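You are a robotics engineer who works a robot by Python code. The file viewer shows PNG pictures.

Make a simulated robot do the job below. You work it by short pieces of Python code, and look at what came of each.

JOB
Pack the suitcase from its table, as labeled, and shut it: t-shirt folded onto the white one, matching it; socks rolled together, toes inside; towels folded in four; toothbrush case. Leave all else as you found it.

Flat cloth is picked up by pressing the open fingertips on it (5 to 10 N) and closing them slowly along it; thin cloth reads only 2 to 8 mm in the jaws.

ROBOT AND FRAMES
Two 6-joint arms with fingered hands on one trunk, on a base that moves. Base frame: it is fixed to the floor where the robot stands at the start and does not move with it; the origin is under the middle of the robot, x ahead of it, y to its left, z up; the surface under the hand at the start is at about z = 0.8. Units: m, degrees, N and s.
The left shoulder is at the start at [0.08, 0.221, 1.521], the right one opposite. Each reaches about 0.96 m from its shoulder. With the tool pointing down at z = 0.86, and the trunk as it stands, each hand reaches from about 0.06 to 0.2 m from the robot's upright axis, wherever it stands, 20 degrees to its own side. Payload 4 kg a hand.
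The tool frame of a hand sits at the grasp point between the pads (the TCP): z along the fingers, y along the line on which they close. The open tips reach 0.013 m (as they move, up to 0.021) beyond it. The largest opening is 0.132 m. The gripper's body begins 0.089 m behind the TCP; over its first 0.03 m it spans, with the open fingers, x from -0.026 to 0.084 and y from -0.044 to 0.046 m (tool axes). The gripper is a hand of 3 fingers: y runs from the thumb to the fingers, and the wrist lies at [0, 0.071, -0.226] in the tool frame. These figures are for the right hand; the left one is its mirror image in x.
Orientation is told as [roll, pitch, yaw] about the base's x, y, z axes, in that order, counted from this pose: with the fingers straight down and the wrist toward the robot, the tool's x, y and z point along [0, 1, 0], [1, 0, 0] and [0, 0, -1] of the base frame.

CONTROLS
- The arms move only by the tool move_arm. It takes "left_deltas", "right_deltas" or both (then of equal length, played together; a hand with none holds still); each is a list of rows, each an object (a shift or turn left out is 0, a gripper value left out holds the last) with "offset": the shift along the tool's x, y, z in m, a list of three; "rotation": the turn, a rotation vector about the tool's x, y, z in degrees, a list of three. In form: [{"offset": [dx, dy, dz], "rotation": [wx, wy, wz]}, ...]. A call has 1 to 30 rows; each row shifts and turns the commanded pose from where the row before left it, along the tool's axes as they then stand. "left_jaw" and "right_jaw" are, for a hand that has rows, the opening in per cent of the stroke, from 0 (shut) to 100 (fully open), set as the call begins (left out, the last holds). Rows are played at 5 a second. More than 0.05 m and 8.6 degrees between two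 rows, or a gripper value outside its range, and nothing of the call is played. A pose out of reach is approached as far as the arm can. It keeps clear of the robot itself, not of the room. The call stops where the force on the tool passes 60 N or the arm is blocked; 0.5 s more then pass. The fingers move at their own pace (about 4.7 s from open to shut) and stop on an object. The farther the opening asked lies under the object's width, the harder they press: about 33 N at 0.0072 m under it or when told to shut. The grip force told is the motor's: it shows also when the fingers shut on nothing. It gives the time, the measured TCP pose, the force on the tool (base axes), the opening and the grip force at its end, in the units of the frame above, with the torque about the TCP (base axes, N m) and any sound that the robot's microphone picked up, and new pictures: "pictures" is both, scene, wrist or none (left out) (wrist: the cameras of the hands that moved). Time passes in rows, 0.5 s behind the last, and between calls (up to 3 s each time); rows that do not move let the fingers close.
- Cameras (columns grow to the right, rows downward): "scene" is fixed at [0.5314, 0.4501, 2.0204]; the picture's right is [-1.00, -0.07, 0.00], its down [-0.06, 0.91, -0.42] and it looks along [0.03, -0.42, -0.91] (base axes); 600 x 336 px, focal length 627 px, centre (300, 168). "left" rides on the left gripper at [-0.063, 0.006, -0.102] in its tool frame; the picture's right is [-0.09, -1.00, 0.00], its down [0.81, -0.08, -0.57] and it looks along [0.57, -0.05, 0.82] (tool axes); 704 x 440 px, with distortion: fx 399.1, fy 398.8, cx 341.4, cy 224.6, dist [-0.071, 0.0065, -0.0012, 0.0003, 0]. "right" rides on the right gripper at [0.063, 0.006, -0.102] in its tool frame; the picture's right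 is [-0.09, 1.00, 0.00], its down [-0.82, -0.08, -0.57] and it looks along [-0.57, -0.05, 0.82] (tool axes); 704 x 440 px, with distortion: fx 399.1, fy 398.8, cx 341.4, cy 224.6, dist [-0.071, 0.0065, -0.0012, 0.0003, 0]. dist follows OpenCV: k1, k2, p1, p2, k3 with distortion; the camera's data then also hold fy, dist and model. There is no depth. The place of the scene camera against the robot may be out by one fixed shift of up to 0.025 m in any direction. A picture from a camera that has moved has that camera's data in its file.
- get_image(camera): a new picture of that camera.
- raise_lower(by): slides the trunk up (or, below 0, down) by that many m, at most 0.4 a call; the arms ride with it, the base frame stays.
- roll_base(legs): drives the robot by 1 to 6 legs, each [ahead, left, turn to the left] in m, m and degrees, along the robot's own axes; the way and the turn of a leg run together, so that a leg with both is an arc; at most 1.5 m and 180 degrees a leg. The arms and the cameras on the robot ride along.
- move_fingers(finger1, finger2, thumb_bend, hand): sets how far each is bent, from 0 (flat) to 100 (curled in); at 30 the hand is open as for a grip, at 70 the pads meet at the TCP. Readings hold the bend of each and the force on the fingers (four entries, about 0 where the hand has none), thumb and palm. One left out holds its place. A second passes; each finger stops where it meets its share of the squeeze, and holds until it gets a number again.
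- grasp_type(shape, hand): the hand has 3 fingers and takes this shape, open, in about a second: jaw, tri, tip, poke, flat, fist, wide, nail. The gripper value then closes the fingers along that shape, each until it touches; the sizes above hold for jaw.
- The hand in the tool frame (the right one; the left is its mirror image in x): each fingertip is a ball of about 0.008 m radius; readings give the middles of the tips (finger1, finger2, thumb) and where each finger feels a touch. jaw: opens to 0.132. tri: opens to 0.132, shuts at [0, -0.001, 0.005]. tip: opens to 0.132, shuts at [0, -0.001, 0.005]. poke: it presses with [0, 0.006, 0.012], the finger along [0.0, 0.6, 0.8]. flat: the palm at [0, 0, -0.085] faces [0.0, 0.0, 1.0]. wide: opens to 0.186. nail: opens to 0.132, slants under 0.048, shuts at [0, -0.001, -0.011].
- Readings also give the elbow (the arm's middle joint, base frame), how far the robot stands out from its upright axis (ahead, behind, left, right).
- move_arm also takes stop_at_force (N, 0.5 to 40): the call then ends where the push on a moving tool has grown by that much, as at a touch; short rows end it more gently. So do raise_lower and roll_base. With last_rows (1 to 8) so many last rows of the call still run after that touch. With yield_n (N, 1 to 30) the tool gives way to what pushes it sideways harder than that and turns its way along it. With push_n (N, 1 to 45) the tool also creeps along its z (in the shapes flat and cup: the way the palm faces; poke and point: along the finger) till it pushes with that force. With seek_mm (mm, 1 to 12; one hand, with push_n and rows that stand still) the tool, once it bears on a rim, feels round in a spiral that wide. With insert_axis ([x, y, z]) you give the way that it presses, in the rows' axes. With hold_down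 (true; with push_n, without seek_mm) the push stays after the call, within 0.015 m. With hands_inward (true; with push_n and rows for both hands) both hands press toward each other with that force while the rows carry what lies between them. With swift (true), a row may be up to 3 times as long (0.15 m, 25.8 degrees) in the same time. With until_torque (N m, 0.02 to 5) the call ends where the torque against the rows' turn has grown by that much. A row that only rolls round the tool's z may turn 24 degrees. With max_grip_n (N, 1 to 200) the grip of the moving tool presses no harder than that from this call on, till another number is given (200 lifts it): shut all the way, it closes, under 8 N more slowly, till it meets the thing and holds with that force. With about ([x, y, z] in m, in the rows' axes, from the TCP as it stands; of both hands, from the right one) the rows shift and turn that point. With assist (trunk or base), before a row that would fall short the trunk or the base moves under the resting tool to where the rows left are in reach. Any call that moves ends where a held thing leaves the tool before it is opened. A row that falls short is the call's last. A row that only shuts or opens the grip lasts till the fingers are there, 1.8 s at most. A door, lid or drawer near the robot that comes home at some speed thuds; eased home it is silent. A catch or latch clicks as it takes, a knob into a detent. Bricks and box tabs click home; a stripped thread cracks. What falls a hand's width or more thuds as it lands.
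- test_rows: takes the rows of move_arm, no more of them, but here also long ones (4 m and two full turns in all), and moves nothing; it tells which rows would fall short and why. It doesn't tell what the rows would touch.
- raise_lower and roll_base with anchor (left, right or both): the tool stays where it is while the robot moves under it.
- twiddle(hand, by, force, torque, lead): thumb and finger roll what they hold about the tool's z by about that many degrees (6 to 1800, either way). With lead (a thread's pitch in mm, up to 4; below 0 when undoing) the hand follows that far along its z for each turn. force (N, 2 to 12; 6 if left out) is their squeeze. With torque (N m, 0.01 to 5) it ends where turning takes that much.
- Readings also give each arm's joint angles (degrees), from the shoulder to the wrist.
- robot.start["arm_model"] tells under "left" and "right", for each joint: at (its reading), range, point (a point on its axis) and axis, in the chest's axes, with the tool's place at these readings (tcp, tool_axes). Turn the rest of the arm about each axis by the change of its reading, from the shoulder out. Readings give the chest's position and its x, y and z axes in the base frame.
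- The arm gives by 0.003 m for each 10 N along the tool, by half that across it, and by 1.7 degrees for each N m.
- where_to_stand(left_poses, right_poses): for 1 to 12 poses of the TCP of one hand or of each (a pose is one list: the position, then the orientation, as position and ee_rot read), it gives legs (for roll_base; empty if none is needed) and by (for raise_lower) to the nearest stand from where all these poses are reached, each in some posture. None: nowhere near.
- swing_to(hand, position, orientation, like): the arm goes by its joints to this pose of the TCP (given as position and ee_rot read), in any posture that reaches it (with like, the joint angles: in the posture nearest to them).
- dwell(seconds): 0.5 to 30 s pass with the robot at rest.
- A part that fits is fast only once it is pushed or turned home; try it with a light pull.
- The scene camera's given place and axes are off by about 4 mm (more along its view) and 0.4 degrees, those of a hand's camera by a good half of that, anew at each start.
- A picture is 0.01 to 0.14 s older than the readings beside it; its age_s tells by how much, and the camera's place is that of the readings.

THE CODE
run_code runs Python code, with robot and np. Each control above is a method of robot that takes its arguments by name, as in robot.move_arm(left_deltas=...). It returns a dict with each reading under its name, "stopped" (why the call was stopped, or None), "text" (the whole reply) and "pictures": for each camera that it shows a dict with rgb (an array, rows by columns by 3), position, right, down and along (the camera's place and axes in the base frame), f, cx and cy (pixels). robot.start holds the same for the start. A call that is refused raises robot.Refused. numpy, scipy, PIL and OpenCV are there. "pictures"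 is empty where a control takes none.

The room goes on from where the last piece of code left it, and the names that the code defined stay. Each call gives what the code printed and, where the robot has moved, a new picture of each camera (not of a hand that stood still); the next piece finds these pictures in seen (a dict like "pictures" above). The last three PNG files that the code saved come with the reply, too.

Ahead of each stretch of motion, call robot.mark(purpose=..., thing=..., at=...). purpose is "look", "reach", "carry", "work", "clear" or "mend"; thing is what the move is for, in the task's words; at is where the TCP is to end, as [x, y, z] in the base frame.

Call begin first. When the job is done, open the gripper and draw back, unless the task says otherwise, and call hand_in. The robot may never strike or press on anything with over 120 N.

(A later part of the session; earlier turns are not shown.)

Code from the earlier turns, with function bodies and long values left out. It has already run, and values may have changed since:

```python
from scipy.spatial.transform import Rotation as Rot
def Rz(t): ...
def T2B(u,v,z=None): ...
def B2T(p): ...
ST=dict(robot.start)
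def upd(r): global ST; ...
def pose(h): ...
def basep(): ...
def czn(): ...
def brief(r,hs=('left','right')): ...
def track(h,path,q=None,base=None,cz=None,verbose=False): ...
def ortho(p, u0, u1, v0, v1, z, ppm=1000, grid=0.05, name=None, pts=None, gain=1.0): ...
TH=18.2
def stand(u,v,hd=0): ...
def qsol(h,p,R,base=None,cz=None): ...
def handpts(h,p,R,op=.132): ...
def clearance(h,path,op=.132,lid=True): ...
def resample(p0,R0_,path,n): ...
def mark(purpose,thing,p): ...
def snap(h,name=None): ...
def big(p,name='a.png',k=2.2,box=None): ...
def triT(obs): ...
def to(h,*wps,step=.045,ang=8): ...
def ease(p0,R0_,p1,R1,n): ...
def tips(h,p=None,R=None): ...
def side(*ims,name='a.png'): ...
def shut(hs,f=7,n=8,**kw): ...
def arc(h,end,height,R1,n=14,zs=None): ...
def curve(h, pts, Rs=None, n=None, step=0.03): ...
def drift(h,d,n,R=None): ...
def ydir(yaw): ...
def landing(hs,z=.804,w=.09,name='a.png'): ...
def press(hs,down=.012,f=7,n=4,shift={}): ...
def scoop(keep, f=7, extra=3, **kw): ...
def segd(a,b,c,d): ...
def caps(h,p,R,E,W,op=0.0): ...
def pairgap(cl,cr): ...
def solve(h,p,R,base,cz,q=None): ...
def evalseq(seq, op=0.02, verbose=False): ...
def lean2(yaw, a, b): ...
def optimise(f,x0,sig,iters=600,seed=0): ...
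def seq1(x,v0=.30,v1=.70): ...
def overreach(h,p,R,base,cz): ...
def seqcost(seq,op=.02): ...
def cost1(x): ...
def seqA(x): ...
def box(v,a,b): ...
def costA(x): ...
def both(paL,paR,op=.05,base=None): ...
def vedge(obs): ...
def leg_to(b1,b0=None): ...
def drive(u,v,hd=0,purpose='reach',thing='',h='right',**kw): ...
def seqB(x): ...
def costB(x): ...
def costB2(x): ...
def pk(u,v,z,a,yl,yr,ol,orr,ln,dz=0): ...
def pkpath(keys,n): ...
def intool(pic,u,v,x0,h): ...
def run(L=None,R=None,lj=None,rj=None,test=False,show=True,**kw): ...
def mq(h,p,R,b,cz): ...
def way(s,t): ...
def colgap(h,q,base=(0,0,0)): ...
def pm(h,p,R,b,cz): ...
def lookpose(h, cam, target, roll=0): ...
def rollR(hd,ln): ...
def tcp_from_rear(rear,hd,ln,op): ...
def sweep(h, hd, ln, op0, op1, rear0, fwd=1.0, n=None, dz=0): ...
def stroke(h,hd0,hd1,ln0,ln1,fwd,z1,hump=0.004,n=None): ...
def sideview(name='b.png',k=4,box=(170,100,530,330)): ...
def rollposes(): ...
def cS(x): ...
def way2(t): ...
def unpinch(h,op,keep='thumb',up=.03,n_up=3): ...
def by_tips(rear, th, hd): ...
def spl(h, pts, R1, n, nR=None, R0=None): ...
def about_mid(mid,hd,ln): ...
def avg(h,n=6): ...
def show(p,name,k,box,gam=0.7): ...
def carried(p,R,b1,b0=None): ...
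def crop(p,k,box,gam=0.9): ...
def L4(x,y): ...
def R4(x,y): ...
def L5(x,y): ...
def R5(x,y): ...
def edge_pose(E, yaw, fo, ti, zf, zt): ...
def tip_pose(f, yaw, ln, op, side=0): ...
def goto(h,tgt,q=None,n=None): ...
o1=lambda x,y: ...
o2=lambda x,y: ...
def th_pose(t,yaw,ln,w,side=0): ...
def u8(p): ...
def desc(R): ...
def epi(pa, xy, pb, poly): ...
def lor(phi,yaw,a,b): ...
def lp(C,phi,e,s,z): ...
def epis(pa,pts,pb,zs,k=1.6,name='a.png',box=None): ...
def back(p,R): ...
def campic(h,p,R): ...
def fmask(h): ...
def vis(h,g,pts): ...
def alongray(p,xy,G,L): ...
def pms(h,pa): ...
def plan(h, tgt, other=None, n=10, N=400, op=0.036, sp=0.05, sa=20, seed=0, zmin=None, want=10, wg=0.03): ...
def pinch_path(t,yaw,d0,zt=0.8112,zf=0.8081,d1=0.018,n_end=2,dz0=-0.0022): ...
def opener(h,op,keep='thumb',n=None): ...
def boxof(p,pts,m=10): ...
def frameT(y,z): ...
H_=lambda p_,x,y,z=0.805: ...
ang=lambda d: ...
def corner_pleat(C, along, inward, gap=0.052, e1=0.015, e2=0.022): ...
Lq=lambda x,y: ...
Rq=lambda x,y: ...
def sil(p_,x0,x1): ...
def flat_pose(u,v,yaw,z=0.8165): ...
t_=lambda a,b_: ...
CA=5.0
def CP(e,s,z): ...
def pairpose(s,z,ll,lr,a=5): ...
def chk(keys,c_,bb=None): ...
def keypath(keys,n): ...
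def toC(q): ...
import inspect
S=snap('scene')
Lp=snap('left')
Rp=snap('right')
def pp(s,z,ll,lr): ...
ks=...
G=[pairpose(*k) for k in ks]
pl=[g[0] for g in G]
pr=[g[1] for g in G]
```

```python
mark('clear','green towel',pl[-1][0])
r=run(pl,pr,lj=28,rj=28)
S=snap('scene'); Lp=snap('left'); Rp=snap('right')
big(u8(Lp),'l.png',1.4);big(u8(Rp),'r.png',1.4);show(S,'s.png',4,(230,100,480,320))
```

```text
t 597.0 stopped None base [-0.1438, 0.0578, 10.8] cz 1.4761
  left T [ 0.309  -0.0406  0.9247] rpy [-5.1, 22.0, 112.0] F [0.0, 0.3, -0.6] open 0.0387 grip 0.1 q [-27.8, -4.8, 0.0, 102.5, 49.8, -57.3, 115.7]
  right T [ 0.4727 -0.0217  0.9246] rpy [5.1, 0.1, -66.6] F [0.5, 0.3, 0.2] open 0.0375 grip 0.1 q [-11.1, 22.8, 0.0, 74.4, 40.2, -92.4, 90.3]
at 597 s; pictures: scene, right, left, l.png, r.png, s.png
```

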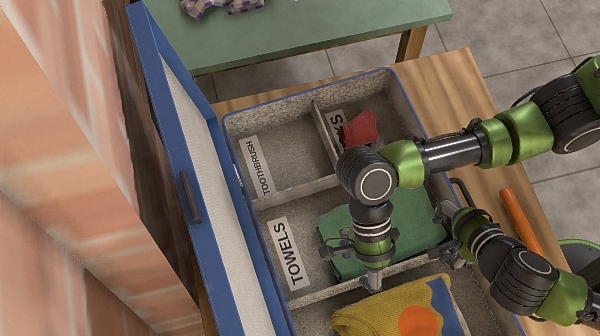

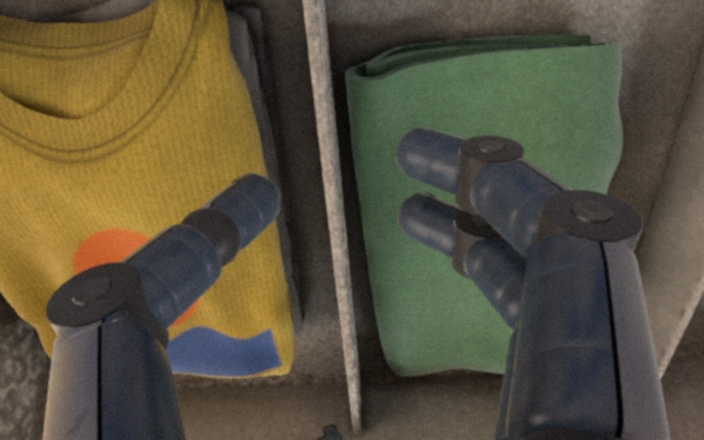

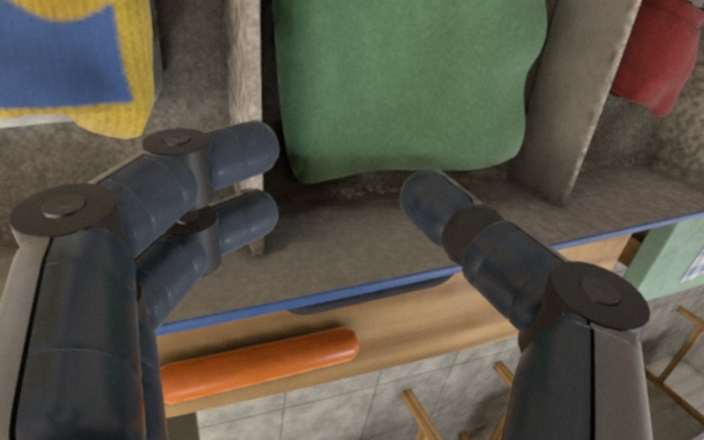

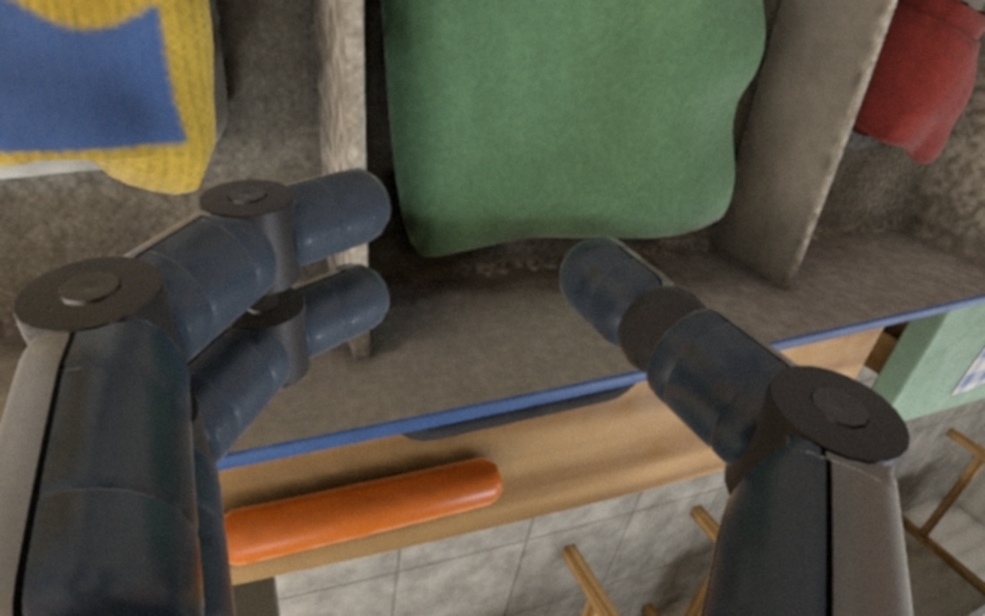

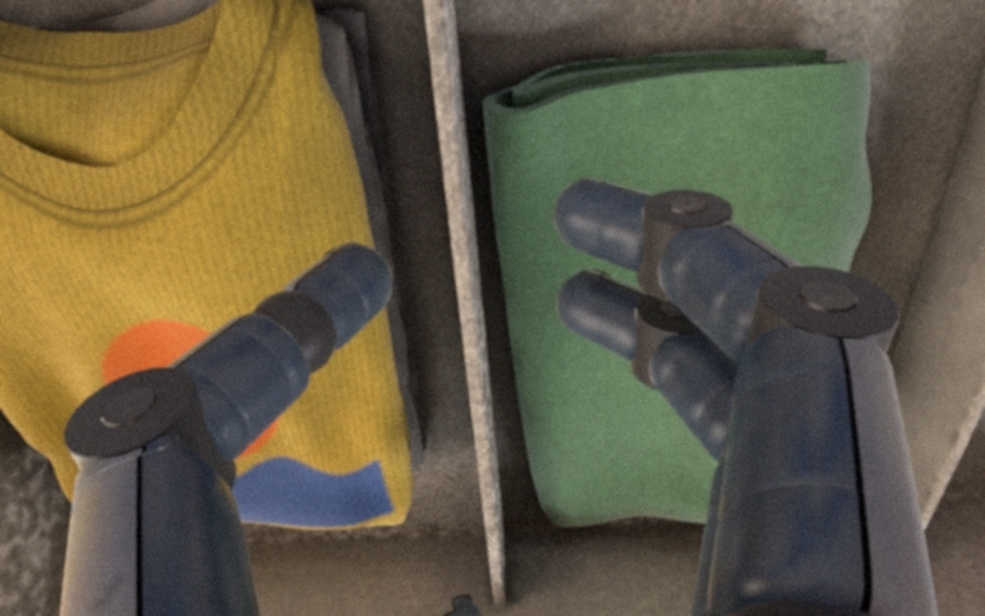

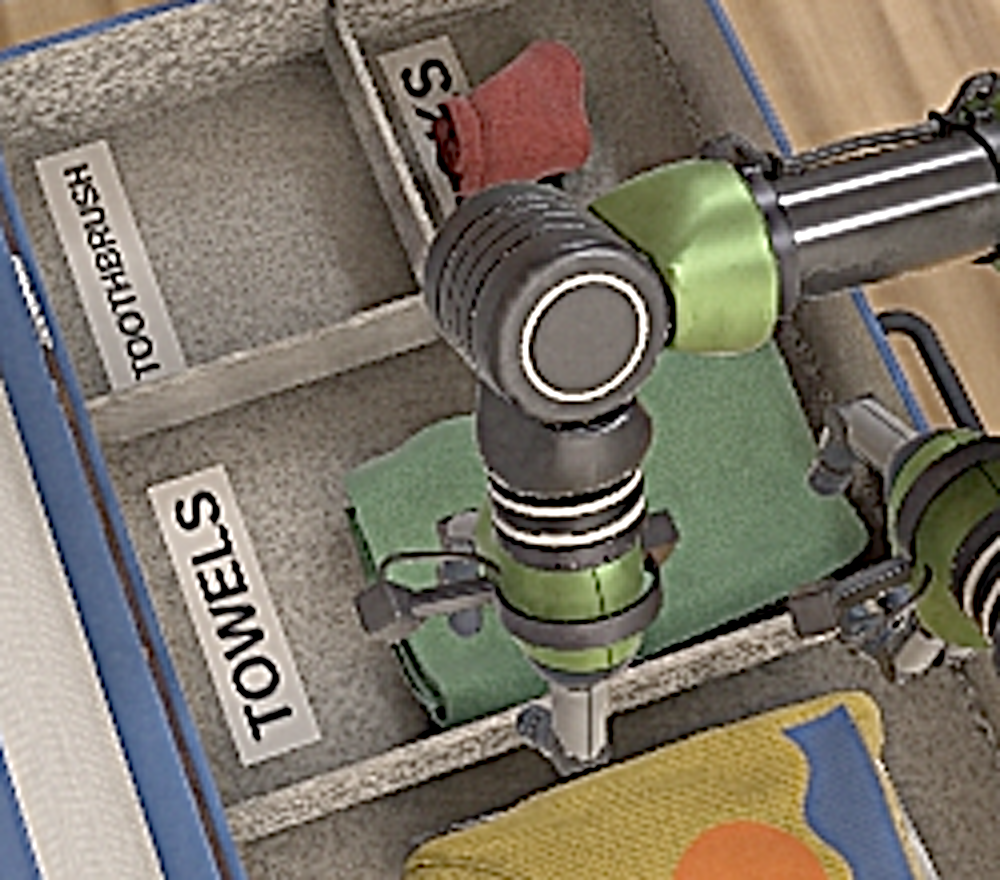

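```python
b=basep();cz=czn()
tg=flat_pose(0.478,0.593,90)
for c in (1.476,1.44,1.42,1.40,1.38,1.35):
    print(c,[int(pm('left',tg[0]+[0,0,dz],tg[1],b,c)) for dz in (0,.05,.1,.15,.2,.25)])
def laypose(s,z,l,a=5,e=0.14,yaw=90): return T2B(*CP(e,s,z)),lor(CA,yaw,a,l)
K=[(0.24,1.03,5),(0.17,0.97,15),(0.12,0.92,20),(0.08,0.865,20)]
for c in (1.476,1.42,1.38):
  for u in (-0.12,-0.18):
    for v in (0,-0.1,-0.2,-0.3):
      for hd in (0,-15,-30):
        m=[int(pm('left',*laypose(*k),stand(u,v,hd),c)) for k in K]
        if min(m)>0: print(c,u,v,hd,m)
```

```text
1.476 [-41, 0, 6, -1, -7, -13]
1.44 [-35, 8, 0, -6, -11, -16]
1.42 [2, 5, -2, -8, -13, -18]
1.4 [8, 2, -4, -10, -15, -20]
1.38 [7, 0, -7, -12, -17, -21]
1.35 [2, -4, -10, -15, -20, -23]
1.476 -0.12 0 0 [17, 26, 35, 19]
1.476 -0.12 0 -15 [14, 23, 31, 36]
1.476 -0.12 0 -30 [12, 20, 28, 34]
1.476 -0.12 -0.1 0 [10, 20, 29, 40]
1.476 -0.12 -0.1 -15 [7, 17, 26, 37]
1.476 -0.12 -0.1 -30 [3, 16, 24, 34]
1.476 -0.12 -0.2 0 [2, 14, 24, 34]
1.476 -0.18 0 -15 [15, 24, 33, 27]
1.476 -0.18 0 -30 [11, 21, 29, 40]
1.476 -0.18 -0.1 0 [12, 22, 32, 25]
1.476 -0.18 -0.1 -15 [8, 18, 27, 39]
1.476 -0.18 -0.1 -30 [4, 15, 24, 35]
1.476 -0.18 -0.2 0 [5, 16, 26, 37]
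1.476 -0.18 -0.2 -15 [1, 13, 22, 33]
1.42 -0.12 0 0 [9, 17, 26, 37]
1.42 -0.12 0 -15 [6, 14, 22, 33]
1.42 -0.12 0 -30 [3, 11, 19, 29]
1.42 -0.12 -0.1 0 [2, 11, 20, 31]
1.42 -0.18 0 0 [11, 21, 31, 13]
1.42 -0.18 0 -15 [7, 16, 25, 37]
1.42 -0.18 0 -30 [3, 12, 20, 31]
1.42 -0.18 -0.1 0 [5, 14, 23, 35]
1.38 -0.12 0 0 [4, 12, 21, 32]
1.38 -0.18 0 0 [7, 15, 25, 23]
1.38 -0.18 0 -15 [2, 10, 19, 30]
at 597 s; pictures: none, as the robot has not moved
```

```python
S=avg('scene',4)
I1=ortho(u8(S),0.0,0.7,-0.5,0.15,0.814,1400,.05,'o1.png')
I2=ortho(u8(Lp),0.0,0.35,-0.25,0.15,0.814,2000,.05,'o2.png')
I3=ortho(u8(S),0.38,0.70,-0.48,-0.15,0.806,2600,.05,'o3.png')
```

```text
at 597 s; pictures: o1.png, o2.png, o3.png
```

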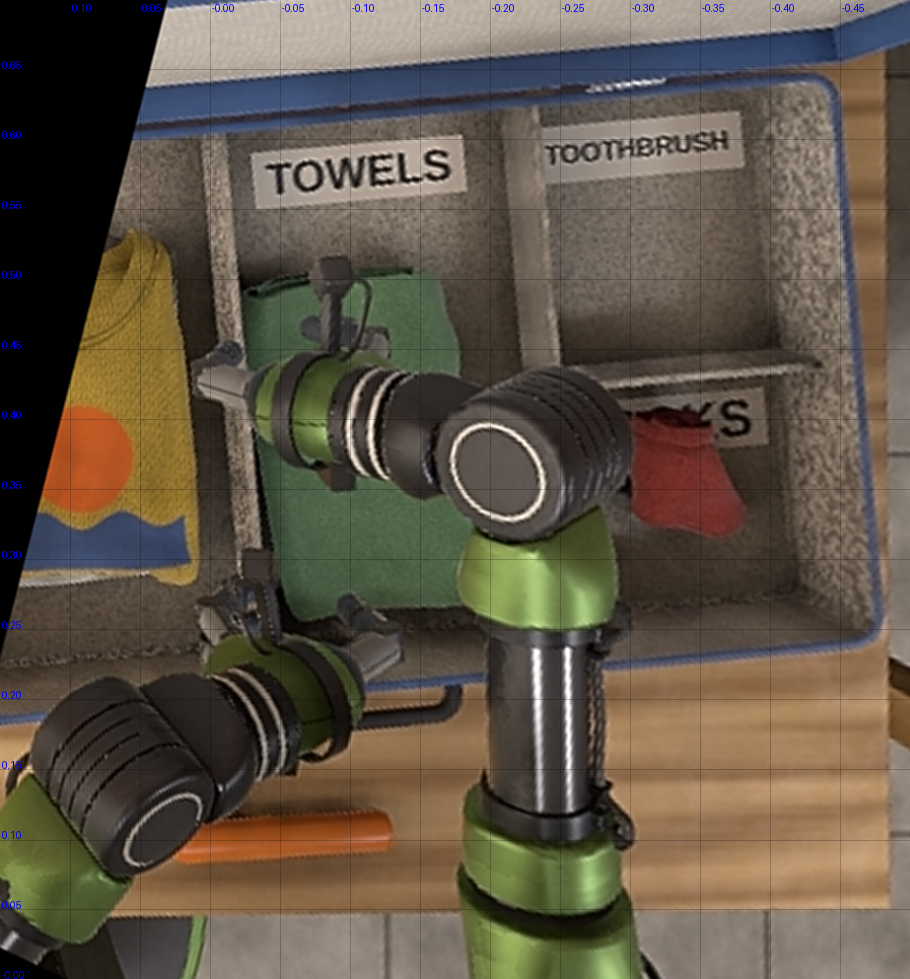

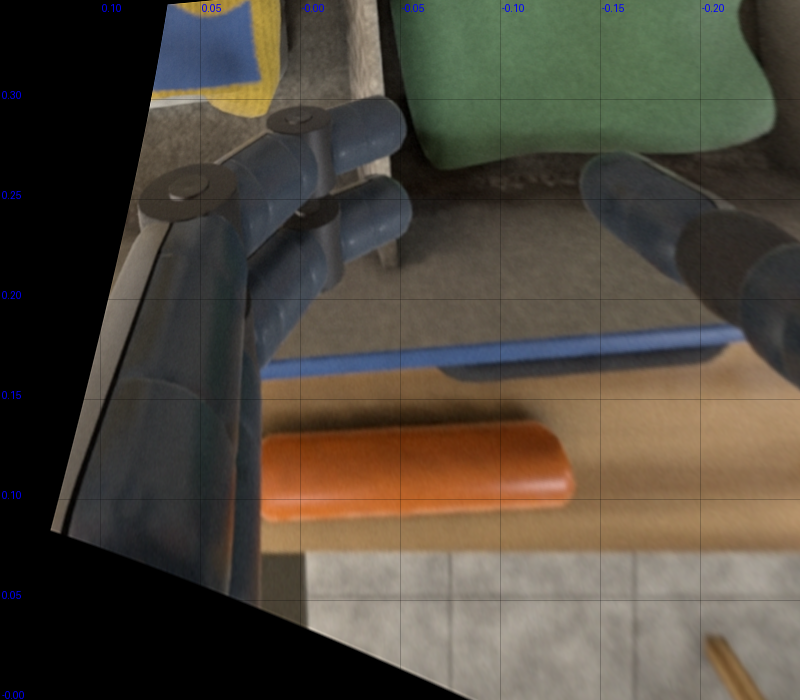

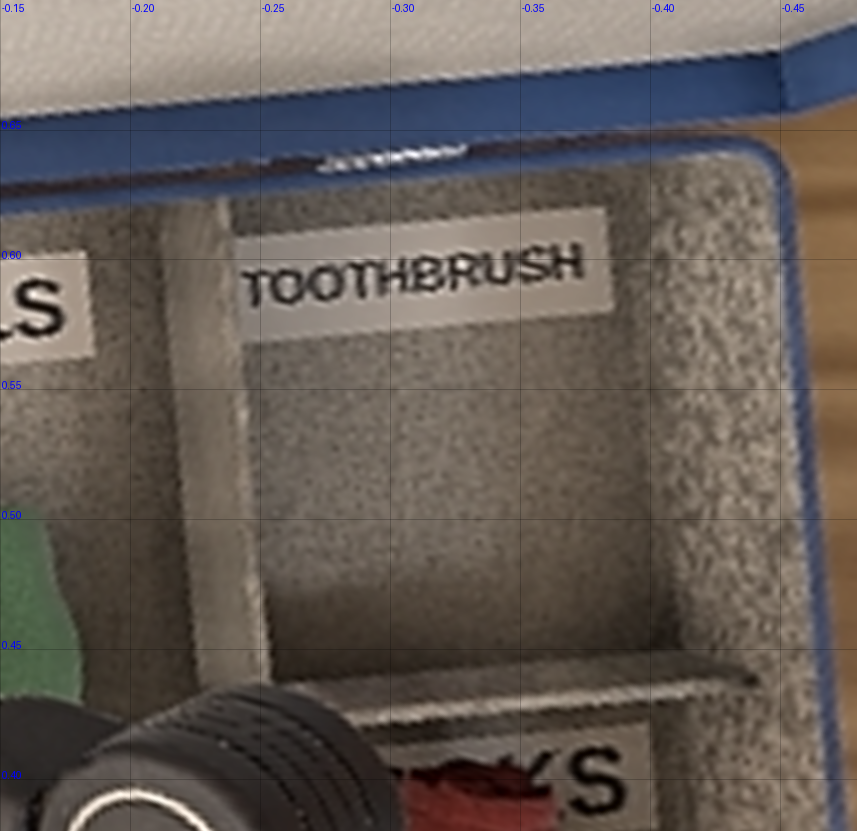

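```python
res=[]
for c in (1.55,1.50,1.44):
  for u in (-0.12,-0.17,-0.22):
    for v in (0,-0.08,-0.16,-0.24):
      for hd in (10,0,-15,-30):
        bb=stand(u,v,hd)
        if np.hypot(u-.09,v+.44)<.34: continue
        m1=min(int(pm('left',*laypose(*k),bb,c)) for k in K)
        if m1<3: continue
        out=[]
        for h in('left','right'):
            pk=max((min(pm(h,T2B(.107,-.05,z),lean2(y,a,0),bb,c) for z in(.815,.90)),y,a) for y in(4,184) for a in(-10,0,10,20))
            pl_=max((min(pm(h,T2B(.535,-.315,z),lean2(y,a,0),bb,c) for z in(.825,.92)),y,a) for y in(50,-40,140,-130) for a in(0,10,20))
            out.append((h,[int(x) for x in pk],[int(x) for x in pl_]))
        print(c,u,v,hd,m1,out)
```

```text
1.55 -0.12 0 -15 20 [('left', [31, 184, -10], [-60, 140, 20]), ('right', [34, 184, -10], [-39, 140, 20])]
1.55 -0.12 0 -30 23 [('left', [28, 184, -10], [-47, 140, 20]), ('right', [29, 184, 0], [-52, 140, 20])]
1.55 -0.12 -0.08 0 17 [('left', [32, 184, -10], [-60, 140, 20]), ('right', [35, 184, -10], [11, 140, 20])]
1.55 -0.12 -0.08 -15 19 [('left', [31, 184, -10], [-47, 140, 20]), ('right', [32, 184, -10], [-39, 140, 20])]
1.55 -0.12 -0.08 -30 16 [('left', [27, 184, -10], [-34, 140, 20]), ('right', [26, 184, -10], [-52, 140, 20])]
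1.55 -0.12 -0.16 10 17 [('left', [32, 184, -10], [-57, 140, 20]), ('right', [32, 184, 0], [24, -130, 20])]
1.55 -0.12 -0.16 0 15 [('left', [31, 184, -10], [-49, 140, 20]), ('right', [28, 184, 0], [9, -130, 20])]
1.55 -0.12 -0.16 -15 12 [('left', [24, 184, -10], [-36, 140, 20]), ('right', [24, 184, -10], [-40, -130, 20])]
1.55 -0.12 -0.16 -30 7 [('left', [16, 184, 0], [3, 140, 0]), ('right', [20, 184, -10], [-53, -130, 20])]
1.55 -0.17 0 -15 4 [('left', [34, 184, 0], [-68, 140, 20]), ('right', [34, 184, 0], [-49, 140, 20])]
1.55 -0.17 0 -30 22 [('left', [33, 184, -10], [-54, 140, 20]), ('right', [32, 184, 10], [-63, 140, 20])]
1.55 -0.17 -0.08 -15 19 [('left', [33, 184, -10], [-55, 140, 20]), ('right', [31, 184, 0], [-50, 140, 20])]
1.55 -0.17 -0.08 -30 15 [('left', [29, 184, -10], [-42, 140, 20]), ('right', [27, 184, -10], [-63, 140, 20])]
1.55 -0.17 -0.16 0 16 [('left', [31, 184, 0], [-58, 140, 20]), ('right', [29, 184, -10], [-38, -130, 20])]
1.55 -0.17 -0.16 -15 13 [('left', [27, 184, -10], [-45, 140, 20]), ('right', [27, 184, -10], [-50, -130, 20])]
1.55 -0.17 -0.16 -30 8 [('left', [17, 184, 10], [-1, 140, 20]), ('right', [23, 184, -10], [-64, -130, 20])]
1.55 -0.22 0 -30 14 [('left', [33, 184, 10], [-62, 140, 20]), ('right', [30, 184, 10], [-75, 140, 20])]
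1.55 -0.22 -0.08 -15 6 [('left', [32, 184, 0], [-64, 140, 20]), ('right', [30, 184, -10], [-61, 140, 20])]
1.55 -0.22 -0.08 -30 16 [('left', [30, 184, 20], [-50, 140, 20]), ('right', [28, 184, -10], [-75, 140, 20])]
1.55 -0.22 -0.16 -15 15 [('left', [28, 184, 10], [-54, 140, 20]), ('right', [29, 184, -10], [-62, -130, 20])]
1.55 -0.22 -0.16 -30 10 [('left', [19, 184, 10], [-41, 140, 20]), ('right', [22, 184, 10], [-76, -130, 20])]
1.55 -0.22 -0.24 0 7 [('left', [18, 184, 10], [-59, 140, 20]), ('right', [23, 184, 0], [-50, -130, 20])]
1.55 -0.22 -0.24 -15 9 [('left', [3, 184, 20], [-46, 140, 20]), ('right', [8, 184, 10], [-64, -130, 20])]
1.55 -0.22 -0.24 -30 4 [('left', [9, 184, 20], [-2, 140, 20]), ('right', [-2, 184, 10], [-78, -130, 20])]
1.5 -0.12 0 0 11 [('left', [27, 184, 0], [-64, 140, 20]), ('right', [27, 184, 10], [26, 140, 10])]
1.5 -0.12 0 -15 18 [('left', [23, 184, -10], [-51, 140, 20]), ('right', [30, 184, -10], [8, 140, 20])]
1.5 -0.12 0 -30 15 [('left', [21, 184, -10], [-37, 140, 20]), ('right', [29, 184, 0], [-42, 140, 20])]
1.5 -0.12 -0.08 10 16 [('left', [31, 184, -10], [-59, 140, 20]), ('right', [29, 184, -10], [43, -130, 20])]
1.5 -0.12 -0.08 0 14 [('left', [28, 184, -10], [-51, 140, 20]), ('right', [33, 184, -10], [32, 140, 20])]
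1.5 -0.12 -0.08 -15 12 [('left', [24, 184, 0], [-37, 140, 20]), ('right', [33, 184, -10], [8, 140, 20])]
1.5 -0.12 -0.08 -30 8 [('left', [19, 184, -10], [2, 140, 20]), ('right', [29, 184, -10], [-42, 140, 20])]
1.5 -0.12 -0.16 10 11 [('left', [26, 184, 20], [-48, 140, 20]), ('right', [27, 184, -10], [40, -130, 10])]
1.5 -0.12 -0.16 0 8 [('left', [23, 184, 10], [-39, 140, 20]), ('right', [30, 184, 0], [32, -130, 20])]
1.5 -0.12 -0.16 -15 5 [('left', [20, 184, 10], [0, 140, 0]), ('right', [25, 184, -10], [6, -130, 20])]
1.5 -0.17 0 -15 18 [('left', [29, 184, 0], [-59, 140, 20]), ('right', [33, 184, 0], [-39, 140, 20])]
1.5 -0.17 0 -30 15 [('left', [27, 184, -10], [-44, 140, 20]), ('right', [31, 184, 10], [-54, 140, 20])]
1.5 -0.17 -0.08 0 16 [('left', [31, 184, -10], [-60, 140, 20]), ('right', [35, 184, 0], [12, 140, 20])]
1.5 -0.17 -0.08 -15 12 [('left', [27, 184, 10], [-46, 140, 20]), ('right', [32, 184, 0], [-40, 140, 20])]
1.5 -0.17 -0.08 -30 8 [('left', [23, 184, 10], [-2, 140, 20]), ('right', [27, 184, 0], [-54, 140, 20])]
1.5 -0.17 -0.16 10 13 [('left', [30, 184, 20], [-57, 140, 20]), ('right', [32, 184, 0], [26, -130, 20])]
1.5 -0.17 -0.16 0 10 [('left', [27, 184, 20], [-48, 140, 20]), ('right', [30, 184, 10], [10, -130, 20])]
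1.5 -0.17 -0.16 -15 6 [('left', [21, 184, 20], [-34, 140, 20]), ('right', [27, 184, -10], [-41, -130, 20])]
1.5 -0.22 0 -15 3 [('left', [35, 184, 10], [-67, 140, 20]), ('right', [34, 184, 10], [-51, 140, 20])]
1.5 -0.22 0 -30 15 [('left', [30, 184, 10], [-52, 140, 20]), ('right', [32, 184, 20], [-66, 140, 20])]
1.5 -0.22 -0.08 -15 14 [('left', [30, 184, 20], [-55, 140, 20]), ('right', [33, 184, 20], [-51, 140, 20])]
1.5 -0.22 -0.08 -30 9 [('left', [27, 184, 20], [-40, 140, 20]), ('right', [28, 184, 20], [-66, 140, 20])]
1.5 -0.22 -0.16 0 13 [('left', [30, 184, 20], [-58, 140, 20]), ('right', [31, 184, -10], [-38, -130, 20])]
1.5 -0.22 -0.16 -15 8 [('left', [23, 184, 10], [-44, 140, 20]), ('right', [28, 184, -10], [-52, -130, 20])]
1.5 -0.22 -0.16 -30 3 [('left', [16, 184, 10], [3, 140, 20]), ('right', [25, 184, -10], [-67, -130, 20])]
1.5 -0.22 -0.24 10 6 [('left', [20, 184, 10], [-59, 140, 20]), ('right', [32, 184, -10], [2, -130, 20])]
1.5 -0.22 -0.24 0 8 [('left', [21, 184, 10], [-49, 140, 20]), ('right', [30, 184, -10], [-40, -130, 20])]
1.5 -0.22 -0.24 -15 3 [('left', [3, 184, 20], [-35, 140, 20]), ('right', [25, 184, 0], [-54, -130, 20])]
1.44 -0.12 0 10 12 [('left', [23, 184, 0], [-63, 140, 20]), ('right', [14, 184, 10], [41, -130, 20])]
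1.44 -0.12 0 0 12 [('left', [20, 184, 10], [-54, 140, 20]), ('right', [18, 184, 20], [45, -130, 20])]
1.44 -0.12 0 -15 9 [('left', [15, 184, -10], [-40, 140, 20]), ('right', [21, 184, 20], [31, 140, 20])]
1.44 -0.12 0 -30 6 [('left', [12, 184, -10], [7, 140, 20]), ('right', [24, 184, 0], [3, 140, 20])]
1.44 -0.12 -0.08 10 8 [('left', [22, 184, -10], [-49, 140, 20]), ('right', [20, 184, 10], [47, -130, 20])]
1.44 -0.12 -0.08 0 6 [('left', [19, 184, 10], [-40, 140, 20]), ('right', [23, 184, -10], [49, -130, 20])]
1.44 -0.12 -0.08 -15 3 [('left', [14, 184, 10], [0, 140, 20]), ('right', [27, 184, 0], [32, 140, 20])]
1.44 -0.12 -0.16 10 3 [('left', [17, 184, 20], [-37, 140, 20]), ('right', [19, 184, 0], [45, -130, 20])]
1.44 -0.17 0 0 11 [('left', [27, 184, 10], [-63, 140, 20]), ('right', [20, 184, 20], [31, 140, 20])]
1.44 -0.17 0 -15 10 [('left', [21, 184, 0], [-48, 140, 20]), ('right', [24, 184, -10], [8, 140, 20])]
1.44 -0.17 0 -30 6 [('left', [17, 184, 0], [-1, 140, 20]), ('right', [27, 184, 10], [-43, 140, 20])]
1.44 -0.17 -0.08 10 11 [('left', [26, 184, -10], [-59, 140, 20]), ('right', [25, 184, 20], [48, -130, 20])]
1.44 -0.17 -0.08 0 8 [('left', [23, 184, 20], [-49, 140, 20]), ('right', [27, 184, -10], [36, 140, 20])]
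1.44 -0.17 -0.08 -15 4 [('left', [20, 184, 20], [-35, 140, 20]), ('right', [31, 184, 0], [8, 140, 20])]
1.44 -0.17 -0.16 10 6 [('left', [20, 184, -10], [-47, 140, 20]), ('right', [25, 184, 10], [44, 140, 20])]
1.44 -0.17 -0.16 0 3 [('left', [17, 184, 20], [-37, 140, 20]), ('right', [29, 184, 10], [34, -130, 20])]
1.44 -0.22 0 -15 11 [('left', [27, 184, 20], [-57, 140, 20]), ('right', [27, 184, 20], [-40, 140, 20])]
1.44 -0.22 0 -30 7 [('left', [20, 184, 20], [-42, 140, 20]), ('right', [32, 184, 20], [-56, 140, 20])]
1.44 -0.22 -0.08 0 11 [('left', [26, 184, -10], [-59, 140, 20]), ('right', [30, 184, 20], [13, 140, 20])]
1.44 -0.22 -0.08 -15 6 [('left', [20, 184, 20], [-44, 140, 20]), ('right', [33, 184, 20], [-40, 140, 20])]
1.44 -0.22 -0.16 10 9 [('left', [22, 184, 0], [-58, 140, 20]), ('right', [32, 184, 20], [28, -130, 20])]
1.44 -0.22 -0.16 0 6 [('left', [20, 184, -10], [-48, 140, 20]), ('right', [31, 184, 20], [11, -130, 20])]
1.44 -0.22 -0.24 10 5 [('left', [18, 184, 20], [-49, 140, 20]), ('right', [29, 184, 10], [26, -130, 20])]
at 597 s; pictures: none, as the robot has not moved
```

```python
for (u,v,hd,c) in [(-.12,-.08,0,1.50),(-.15,-.08,0,1.50),(-.12,-.08,5,1.53),(-.15,-.1,5,1.50)]:
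  bb=stand(u,v,hd);print(u,v,hd,c)
  for y in (4,184):
    for a,bv in ((0,0),(10,0),(-10,0),(0,15),(0,-15),(10,15)):
        o=solve('right',T2B(.107,-.05,.815),lean2(y,a,bv),bb,c)
        print('  pick',y,a,bv,[int(pm('right',T2B(.107,-.05,z),lean2(y,a,bv),bb,c)) for z in(.815,.92)],None if o is None else np.round(o[0]).astype(int).tolist())
  for y in (50,-40,140,-130):
    for a in (0,10,20):
        o=solve('right',T2B(.535,-.315,.825),lean2(y,a,0),bb,c)
        print('  place',y,a,[int(pm('right',T2B(.535,-.315,z),lean2(y,a,0),bb,c)) for z in(.825,.92)],None if o is None else np.round(o[0]).astype(int).tolist())
```

```text
-0.12 -0.08 0 1.5
  pick 4 0 0 [4, -10] [-49, -5, 88, 29, -110, 49]
  pick 4 10 0 [11, -4] [-55, -9, 93, 23, -103, 53]
  pick 4 -10 0 [-1, -15] [-45, -1, 80, 35, -117, 46]
  pick 4 0 15 [10, -3] [-42, -11, 93, 34, -105, 34]
  pick 4 0 -15 [0, -16] [-55, 2, 78, 26, -116, 60]
  pick 4 10 15 [19, 4] [-48, -16, 98, 29, -95, 38]
  pick 184 0 0 [28, 27] [-72, -17, 98, -40, -69, -101]
  pick 184 10 0 [22, 22] [-81, -18, 96, -51, -73, -90]
  pick 184 -10 0 [35, 29] [-64, -15, 98, -27, -69, -113]
  pick 184 0 15 [28, 25] [-67, -25, 102, -39, -52, -93]
  pick 184 0 -15 [31, 18] [-76, -9, 90, -42, -83, -108]
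  pick 184 10 15 [26, 27] [-78, -25, 100, -55, -58, -76]
  place 50 0 [-48, -1] None
  place 50 10 [-38, 10] None
  place 50 20 [6, 15] [-4, 33, 37, -29, -82, -33]
  place -40 0 [-51, -36] None
  place -40 10 [-40, 7] None
  place -40 20 [3, 10] [6, 36, 32, 23, -84, 24]
  place 140 0 [15, 41] [-3, 27, 46, -36, -48, -118]
  place 140 10 [27, 47] [-4, 20, 56, -42, -42, -110]
  place 140 20 [32, 44] [-4, 14, 60, -53, -35, -97]
  place -130 0 [9, 43] [7, 31, 41, 41, -55, 103]
  place -130 10 [22, 50] [8, 22, 52, 47, -51, 96]
  place -130 20 [30, 52] [9, 16, 58, 55, -45, 85]
-0.15 -0.08 0 1.5
  pick 4 0 0 [3, -12] [-46, -2, 85, 27, -112, 45]
  pick 4 10 0 [10, -6] [-51, -7, 91, 22, -105, 49]
  pick 4 -10 0 [-2, -17] [-42, 3, 76, 33, -118, 43]
  pick 4 0 15 [8, -6] [-38, -8, 89, 33, -107, 31]
  pick 4 0 -15 [-1, -17] [-52, 5, 75, 23, -117, 57]
  pick 4 10 15 [17, 2] [-43, -13, 95, 28, -98, 34]
  pick 184 0 0 [33, 30] [-66, -16, 97, -39, -66, -106]
  pick 184 10 0 [27, 26] [-74, -17, 95, -51, -68, -94]
  pick 184 -10 0 [34, 31] [-59, -13, 97, -26, -67, -118]
  pick 184 0 15 [31, 26] [-60, -23, 101, -36, -48, -101]
  pick 184 0 -15 [32, 22] [-71, -7, 89, -42, -80, -112]
  pick 184 10 15 [27, 27] [-70, -24, 99, -54, -52, -83]
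  place 50 0 [-56, -41] None
  place 50 10 [-45, 5] None
  place 50 20 [-36, 18] None
  place -40 0 [-58, -44] None
  place -40 10 [-47, 0] None
  place -40 20 [-38, 14] None
  place 140 0 [1, 34] [-3, 37, 30, -41, -43, -112]
  place 140 10 [13, 48] [-3, 27, 45, -45, -39, -107]
  place 140 20 [21, 43] [-4, 20, 51, -56, -33, -93]
  place -130 0 [-35, 28] None
  place -130 10 [9, 44] [7, 30, 40, 49, -47, 92]
  place -130 20 [17, 51] [8, 23, 48, 58, -43, 81]
-0.12 -0.08 5 1.53
  pick 4 0 0 [10, -5] [-46, -7, 84, 29, -105, 48]
  pick 4 10 0 [17, 1] [-52, -11, 89, 23, -97, 53]
  pick 4 -10 0 [3, -11] [-41, -2, 76, 34, -112, 44]
  pick 4 0 15 [15, 1] [-38, -13, 88, 34, -99, 32]
  pick 4 0 -15 [4, -11] [-52, 1, 74, 26, -110, 60]
  pick 4 10 15 [25, 10] [-45, -17, 94, 29, -89, 37]
  pick 184 0 0 [28, 27] [-71, -18, 93, -41, -68, -94]
  pick 184 10 0 [23, 23] [-80, -18, 91, -52, -73, -83]
  pick 184 -10 0 [35, 33] [-62, -16, 94, -29, -66, -107]
  pick 184 0 15 [28, 29] [-67, -25, 97, -44, -51, -84]
  pick 184 0 -15 [33, 20] [-74, -9, 85, -42, -81, -102]
  pick 184 10 15 [26, 28] [-78, -25, 94, -58, -59, -68]
  place 50 0 [-49, 0] None
  place 50 10 [-39, 13] None
  place 50 20 [3, 18] [1, 32, 33, -30, -77, -31]
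  place -40 0 [-52, -36] None
  place -40 10 [-42, 9] None
  place -40 20 [0, 13] [12, 36, 27, 23, -79, 20]
  place 140 0 [11, 42] [2, 26, 43, -39, -44, -115]
  place 140 10 [22, 49] [2, 19, 52, -46, -38, -106]
  place 140 20 [28, 40] [2, 13, 56, -59, -32, -90]
  place -130 0 [5, 42] [13, 30, 36, 44, -52, 98]
  place -130 10 [17, 52] [14, 21, 48, 50, -48, 90]
  place -130 20 [23, 50] [15, 16, 53, 60, -43, 78]
-0.15 -0.1 5 1.5
  pick 4 0 0 [4, -10] [-44, -3, 85, 29, -110, 49]
  pick 4 10 0 [11, -4] [-50, -7, 91, 23, -103, 52]
  pick 4 -10 0 [-1, -15] [-40, 2, 77, 35, -116, 46]
  pick 4 0 15 [10, -3] [-37, -9, 90, 34, -105, 35]
  pick 4 0 -15 [0, -16] [-50, 5, 75, 25, -115, 60]
  pick 4 10 15 [19, 4] [-43, -14, 96, 29, -95, 38]
  pick 184 0 0 [34, 31] [-66, -15, 97, -39, -69, -103]
  pick 184 10 0 [28, 27] [-74, -16, 94, -51, -72, -91]
  pick 184 -10 0 [34, 30] [-58, -13, 96, -27, -69, -114]
  pick 184 0 15 [30, 26] [-61, -22, 101, -38, -52, -95]
  pick 184 0 -15 [31, 19] [-69, -6, 88, -42, -82, -109]
  pick 184 10 15 [27, 27] [-71, -23, 98, -55, -57, -79]
  place 50 0 [-51, -36] None
  place 50 10 [-41, 12] None
  place 50 20 [1, 15] [0, 37, 29, -29, -79, -30]
  place -40 0 [-53, -38] None
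  place -40 10 [-43, 9] None
  place -40 20 [-1, 12] [10, 40, 24, 24, -80, 23]
  place 140 0 [9, 43] [0, 31, 41, -38, -47, -115]
  place 140 10 [21, 49] [0, 22, 52, -44, -42, -108]
  place 140 20 [28, 45] [0, 17, 57, -55, -36, -94]
  place -130 0 [5, 39] [11, 34, 35, 42, -52, 102]
  place -130 10 [18, 52] [11, 25, 49, 47, -49, 97]
  place -130 20 [26, 52] [12, 18, 55, 56, -43, 85]
at 597 s; pictures: none, as the robot has not moved
```

```python
b=basep();cz=czn();B1=stand(-.115,-.08,0)
Rt=carried(T2B(.46,-.36,1.03),lean2(-100,15,5),b,B1)
print(B2T(Rt[0]),[int(pm('right',*Rt,b,cz))])
tgL=(flat_pose(0.478,0.593,90)[0]+[0,0,.105],lean2(90,0,0))
n=16
pl=spl('left',[(0.385,0.24,0.955),B2T(tgL[0])],tgL[1],n)
pl=[(p,Rot.from_rotvec(Rz(TH)@np.array([0,-1,0])*np.radians(14*np.sin(np.pi*(i+1)/n))).as_matrix()@R) for i,(p,R) in enumerate(pl)]
pr=spl('right',[(0.45,-0.12,0.98),B2T(Rt[0])],Rt[1],10);pr+= [pr[-1]]*(n-10)
print(pms('left',pl),pms('right',pr),both(pl,pr,.06));print(track('left',pl),track('right',pr));print(clearance('left',pl,.06),clearance('right',pr,.04))
print([np.round(B2T(p),3).tolist() for p,R in pl]);print([np.round(Rz(-TH)@R[:,2],2).tolist() for p,R in pl])
```

```text
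[ 0.4156 -0.2519  1.03  ] [11]
[30, 28, 26, 24, 23, 24, 24, 20, 15, 11, 7, 4, 2, 1, 2, 5] [21, 20, 18, 17, 16, 15, 14, 13, 12, 11, 11, 11, 11, 11, 11, 11] [0.062, 0.088, 0.105, 0.121, 0.157, 0.205, 0.261, 0.321, 0.384, 0.402, 0.416, 0.436, 0.46, 0.489, 0.523, 0.566]
{'margin': np.float64(1.8), 'jump': np.float64(16.1), 'umax': np.float64(0.558), 'q': array([  43.,   39.,   48.,   34., -109.,   59.])} {'margin': np.float64(11.2), 'jump': np.float64(4.4), 'umax': np.float64(0.548), 'q': array([  19.,   14.,  102.,   51., -104.,   94.])}
{'wall': 0.232, 'lid': 0.183, 'case': 0.012, 'table': 0.102} {'wall': 0.224, 'lid': 0.108, 'case': 0.031, 'table': 0.121}
[[0.319, -0.005, 0.93], [0.329, 0.032, 0.936], [0.339, 0.068, 0.941], [0.349, 0.105, 0.946], [0.359, 0.142, 0.95], [0.369, 0.18, 0.953], [0.379, 0.218, 0.955], [0.39, 0.258, 0.955], [0.4, 0.298, 0.954], [0.411, 0.339, 0.952], [0.422, 0.38, 0.95], [0.433, 0.422, 0.946], [0.444, 0.464, 0.941], [0.456, 0.507, 0.937], [0.467, 0.55, 0.931], [0.478, 0.593, 0.926]]
[[0.15, -0.34, -0.93], [0.19, -0.32, -0.93], [0.22, -0.3, -0.93], [0.25, -0.28, -0.93], [0.27, -0.26, -0.93], [0.28, -0.23, -0.93], [0.29, -0.21, -0.93], [0.29, -0.19, -0.94], [0.28, -0.16, -0.95], [0.26, -0.14, -0.96], [0.23, -0.12, -0.97], [0.2, -0.09, -0.98], [0.15, -0.07, -0.99], [0.11, -0.05, -0.99], [0.05, -0.02, -1.0], [0.0, 0.0, -1.0]]
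at 597 s; pictures: none, as the robot has not moved
```

```python
tgL=(flat_pose(0.478,0.593,90)[0]+[0,0,.11],lean2(90,10,0))
pl=spl('left',[(0.385,0.24,0.955),B2T(tgL[0])],tgL[1],n)
pl=[(p,Rot.from_rotvec(Rz(TH)@np.array([0,-1,0])*np.radians(9*np.sin(np.pi*(i+1)/n))).as_matrix()@R) for i,(p,R) in enumerate(pl)]
m=pms('left',pl);print(m,both(pl,pr,.06),clearance('left',pl,.062))
if min(m)>=6:
    mark('reach','pink towel',pl[-1][0]);r=run(pl,pr,lj=47)
    Lp=avg('left',2);big(u8(Lp),'l.png',1.5);ortho(u8(Lp),0.33,0.62,0.42,0.78,0.807,2600,.05,'o.png')
```

```text
[31, 29, 27, 25, 24, 25, 25, 20, 16, 12, 9, 6, 5, 4, 4, 6] [0.062, 0.087, 0.104, 0.12, 0.156, 0.205, 0.26, 0.32, 0.384, 0.4, 0.413, 0.431, 0.452, 0.478, 0.508, 0.542] {'wall': 0.252, 'lid': 0.184, 'case': 0.011, 'table': 0.101}
at 597 s; pictures: none, as the robot has not moved
```

```python
tgL=(flat_pose(0.478,0.593,90)[0]+[0,0,.105],lean2(90,13,0))
pl=spl('left',[(0.385,0.24,0.955),B2T(tgL[0])],tgL[1],n)
pl=[(p,Rot.from_rotvec(Rz(TH)@np.array([0,-1,0])*np.radians(12*np.sin(np.pi*(i+1)/n))).as_matrix()@R) for i,(p,R) in enumerate(pl)]
m=pms('left',pl);print(m,both(pl,pr,.06),clearance('left',pl,.062))
if min(m)>=6:
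    mark('reach','pink towel',pl[-1][0]);r=run(pl,pr,lj=47)
    Lp=avg('left',2);big(u8(Lp),'l.png',1.5);ortho(u8(Lp),0.33,0.62,0.42,0.78,0.807,2600,.05,'o.png')
```

```text
[30, 28, 25, 23, 21, 21, 22, 23, 19, 15, 12, 9, 7, 6, 6, 7] [0.063, 0.09, 0.105, 0.123, 0.158, 0.206, 0.261, 0.321, 0.382, 0.396, 0.408, 0.425, 0.446, 0.472, 0.502, 0.537] {'wall': 0.258, 'lid': 0.189, 'case': 0.011, 'table': 0.101}
t 601.6 stopped None base [-0.1438, 0.0578, 10.8] cz 1.4761
  left T [0.476  0.5937 0.9259] rpy [-13.0, -0.1, 108.3] F [-0.5, 0.8, 0.1] open 0.0614 grip 0.0 q [46.7, 29.1, 0.0, 64.0, 39.7, -108.1, 53.6]
  right T [ 0.4162 -0.2511  1.0309] rpy [14.3, 7.3, -88.3] F [0.1, 0.7, 0.3] open 0.0375 grip 0.1 q [19.4, 13.4, 0.0, 103.3, 51.1, -104.0, 94.3]
at 602 s; pictures: scene, right, left, l.png, o.png
```

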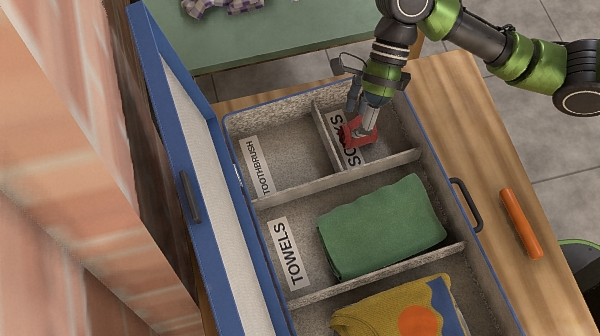

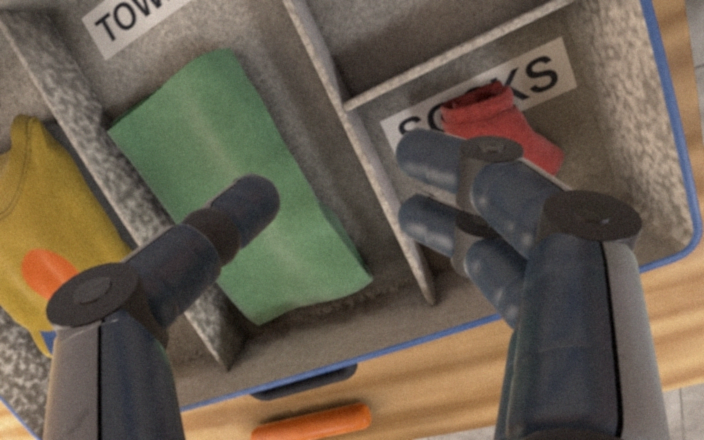

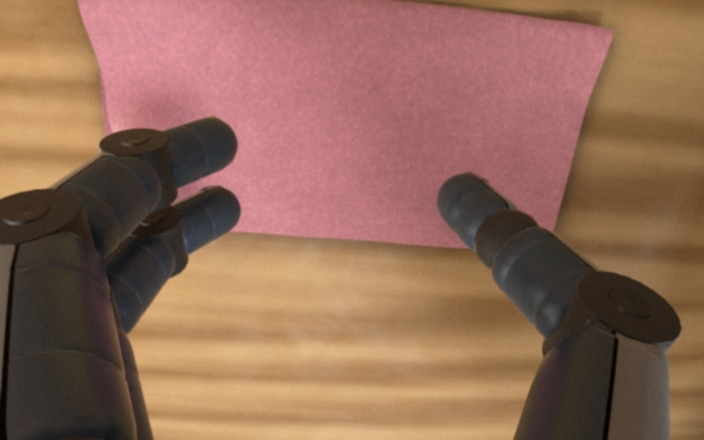

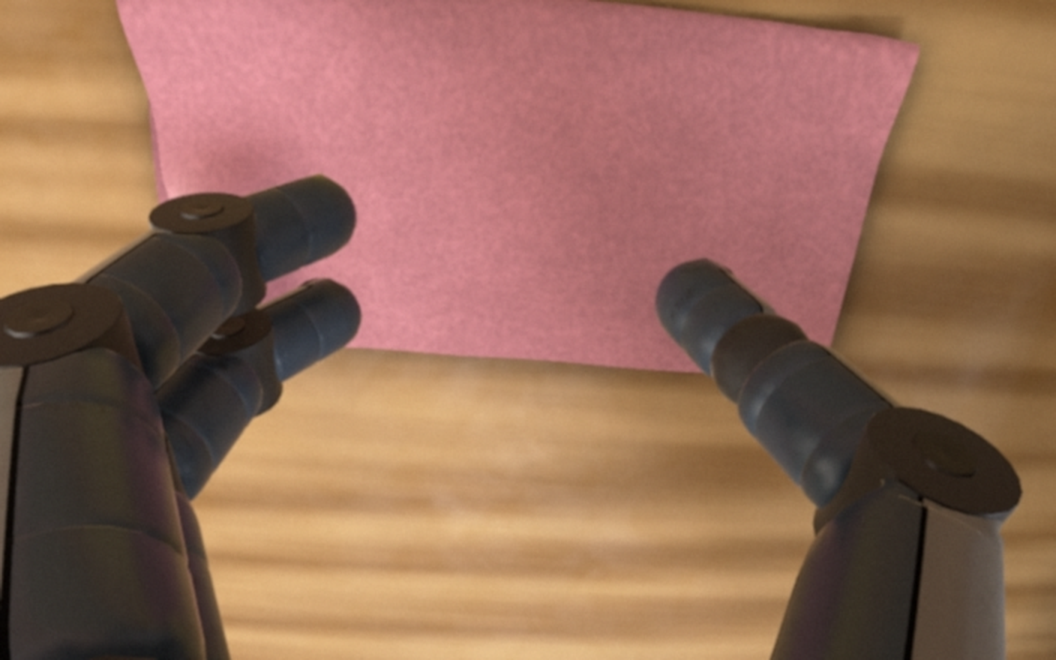

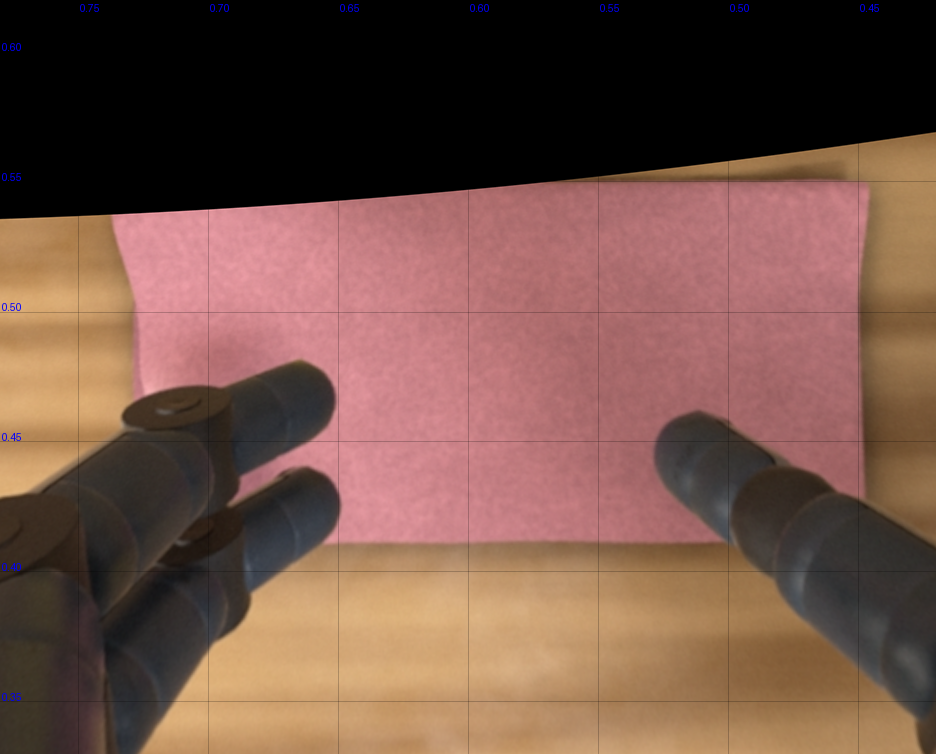

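```python
tg=flat_pose(0.478,0.593,90,z=0.822)
mark('reach','pink towel',tg[0])
r=upd(robot.raise_lower(by=-0.072));brief(r)
pl=resample(*pose('left'),[tg],3);print(pms('left',pl))
r=run(pl,None)
mark('work','pink towel',flat_pose(0.478,0.593,90)[0])
r=press(['left'],down=.008,f=8,n=4)
print(tips('left'))
Lp=snap('left');big(u8(Lp),'l.png',1.3)
```

```text
t 603.1 stopped None base [-0.1438, 0.0578, 10.8] cz 1.4043
  left T [0.4761 0.5939 0.8544] rpy [-13.0, -0.1, 108.3] F [-0.1, 0.4, -0.8] open 0.0614 grip 0.0 q [46.7, 29.1, 0.0, 64.1, 39.7, -108.1, 53.7]
  right T [ 0.4162 -0.2516  0.9598] rpy [14.3, 7.3, -88.3] F [0.2, 0.6, 0.3] open 0.0375 grip 0.0 q [19.5, 13.5, 0.0, 103.4, 51.1, -104.2, 94.3]
[7, 8, 8]
t 604.3 stopped None base [-0.1438, 0.0578, 10.8] cz 1.4043
  left T [0.4777 0.5933 0.8253] rpy [-0.3, 0.2, 108.4] F [0.0, 0.7, -0.1] open 0.0614 grip 0.0 q [43.6, 39.2, 0.0, 42.8, 33.0, -105.4, 56.0]
t 606.1 stopped None base [-0.1438, 0.0578, 10.8] cz 1.4042
  left T [0.4785 0.5929 0.8196] rpy [-0.3, -0.2, 108.4] F [-2.5, -1.7, 9.9] open 0.0611 grip 0.0 q [43.4, 40.1, 0.0, 40.1, 32.5, -103.6, 55.1]
[[0.4904 0.6316 0.8139]
 [0.4663 0.632  0.814 ]
 [0.4787 0.5533 0.8155]]
at 606 s; pictures: scene, right, left, l.png
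```

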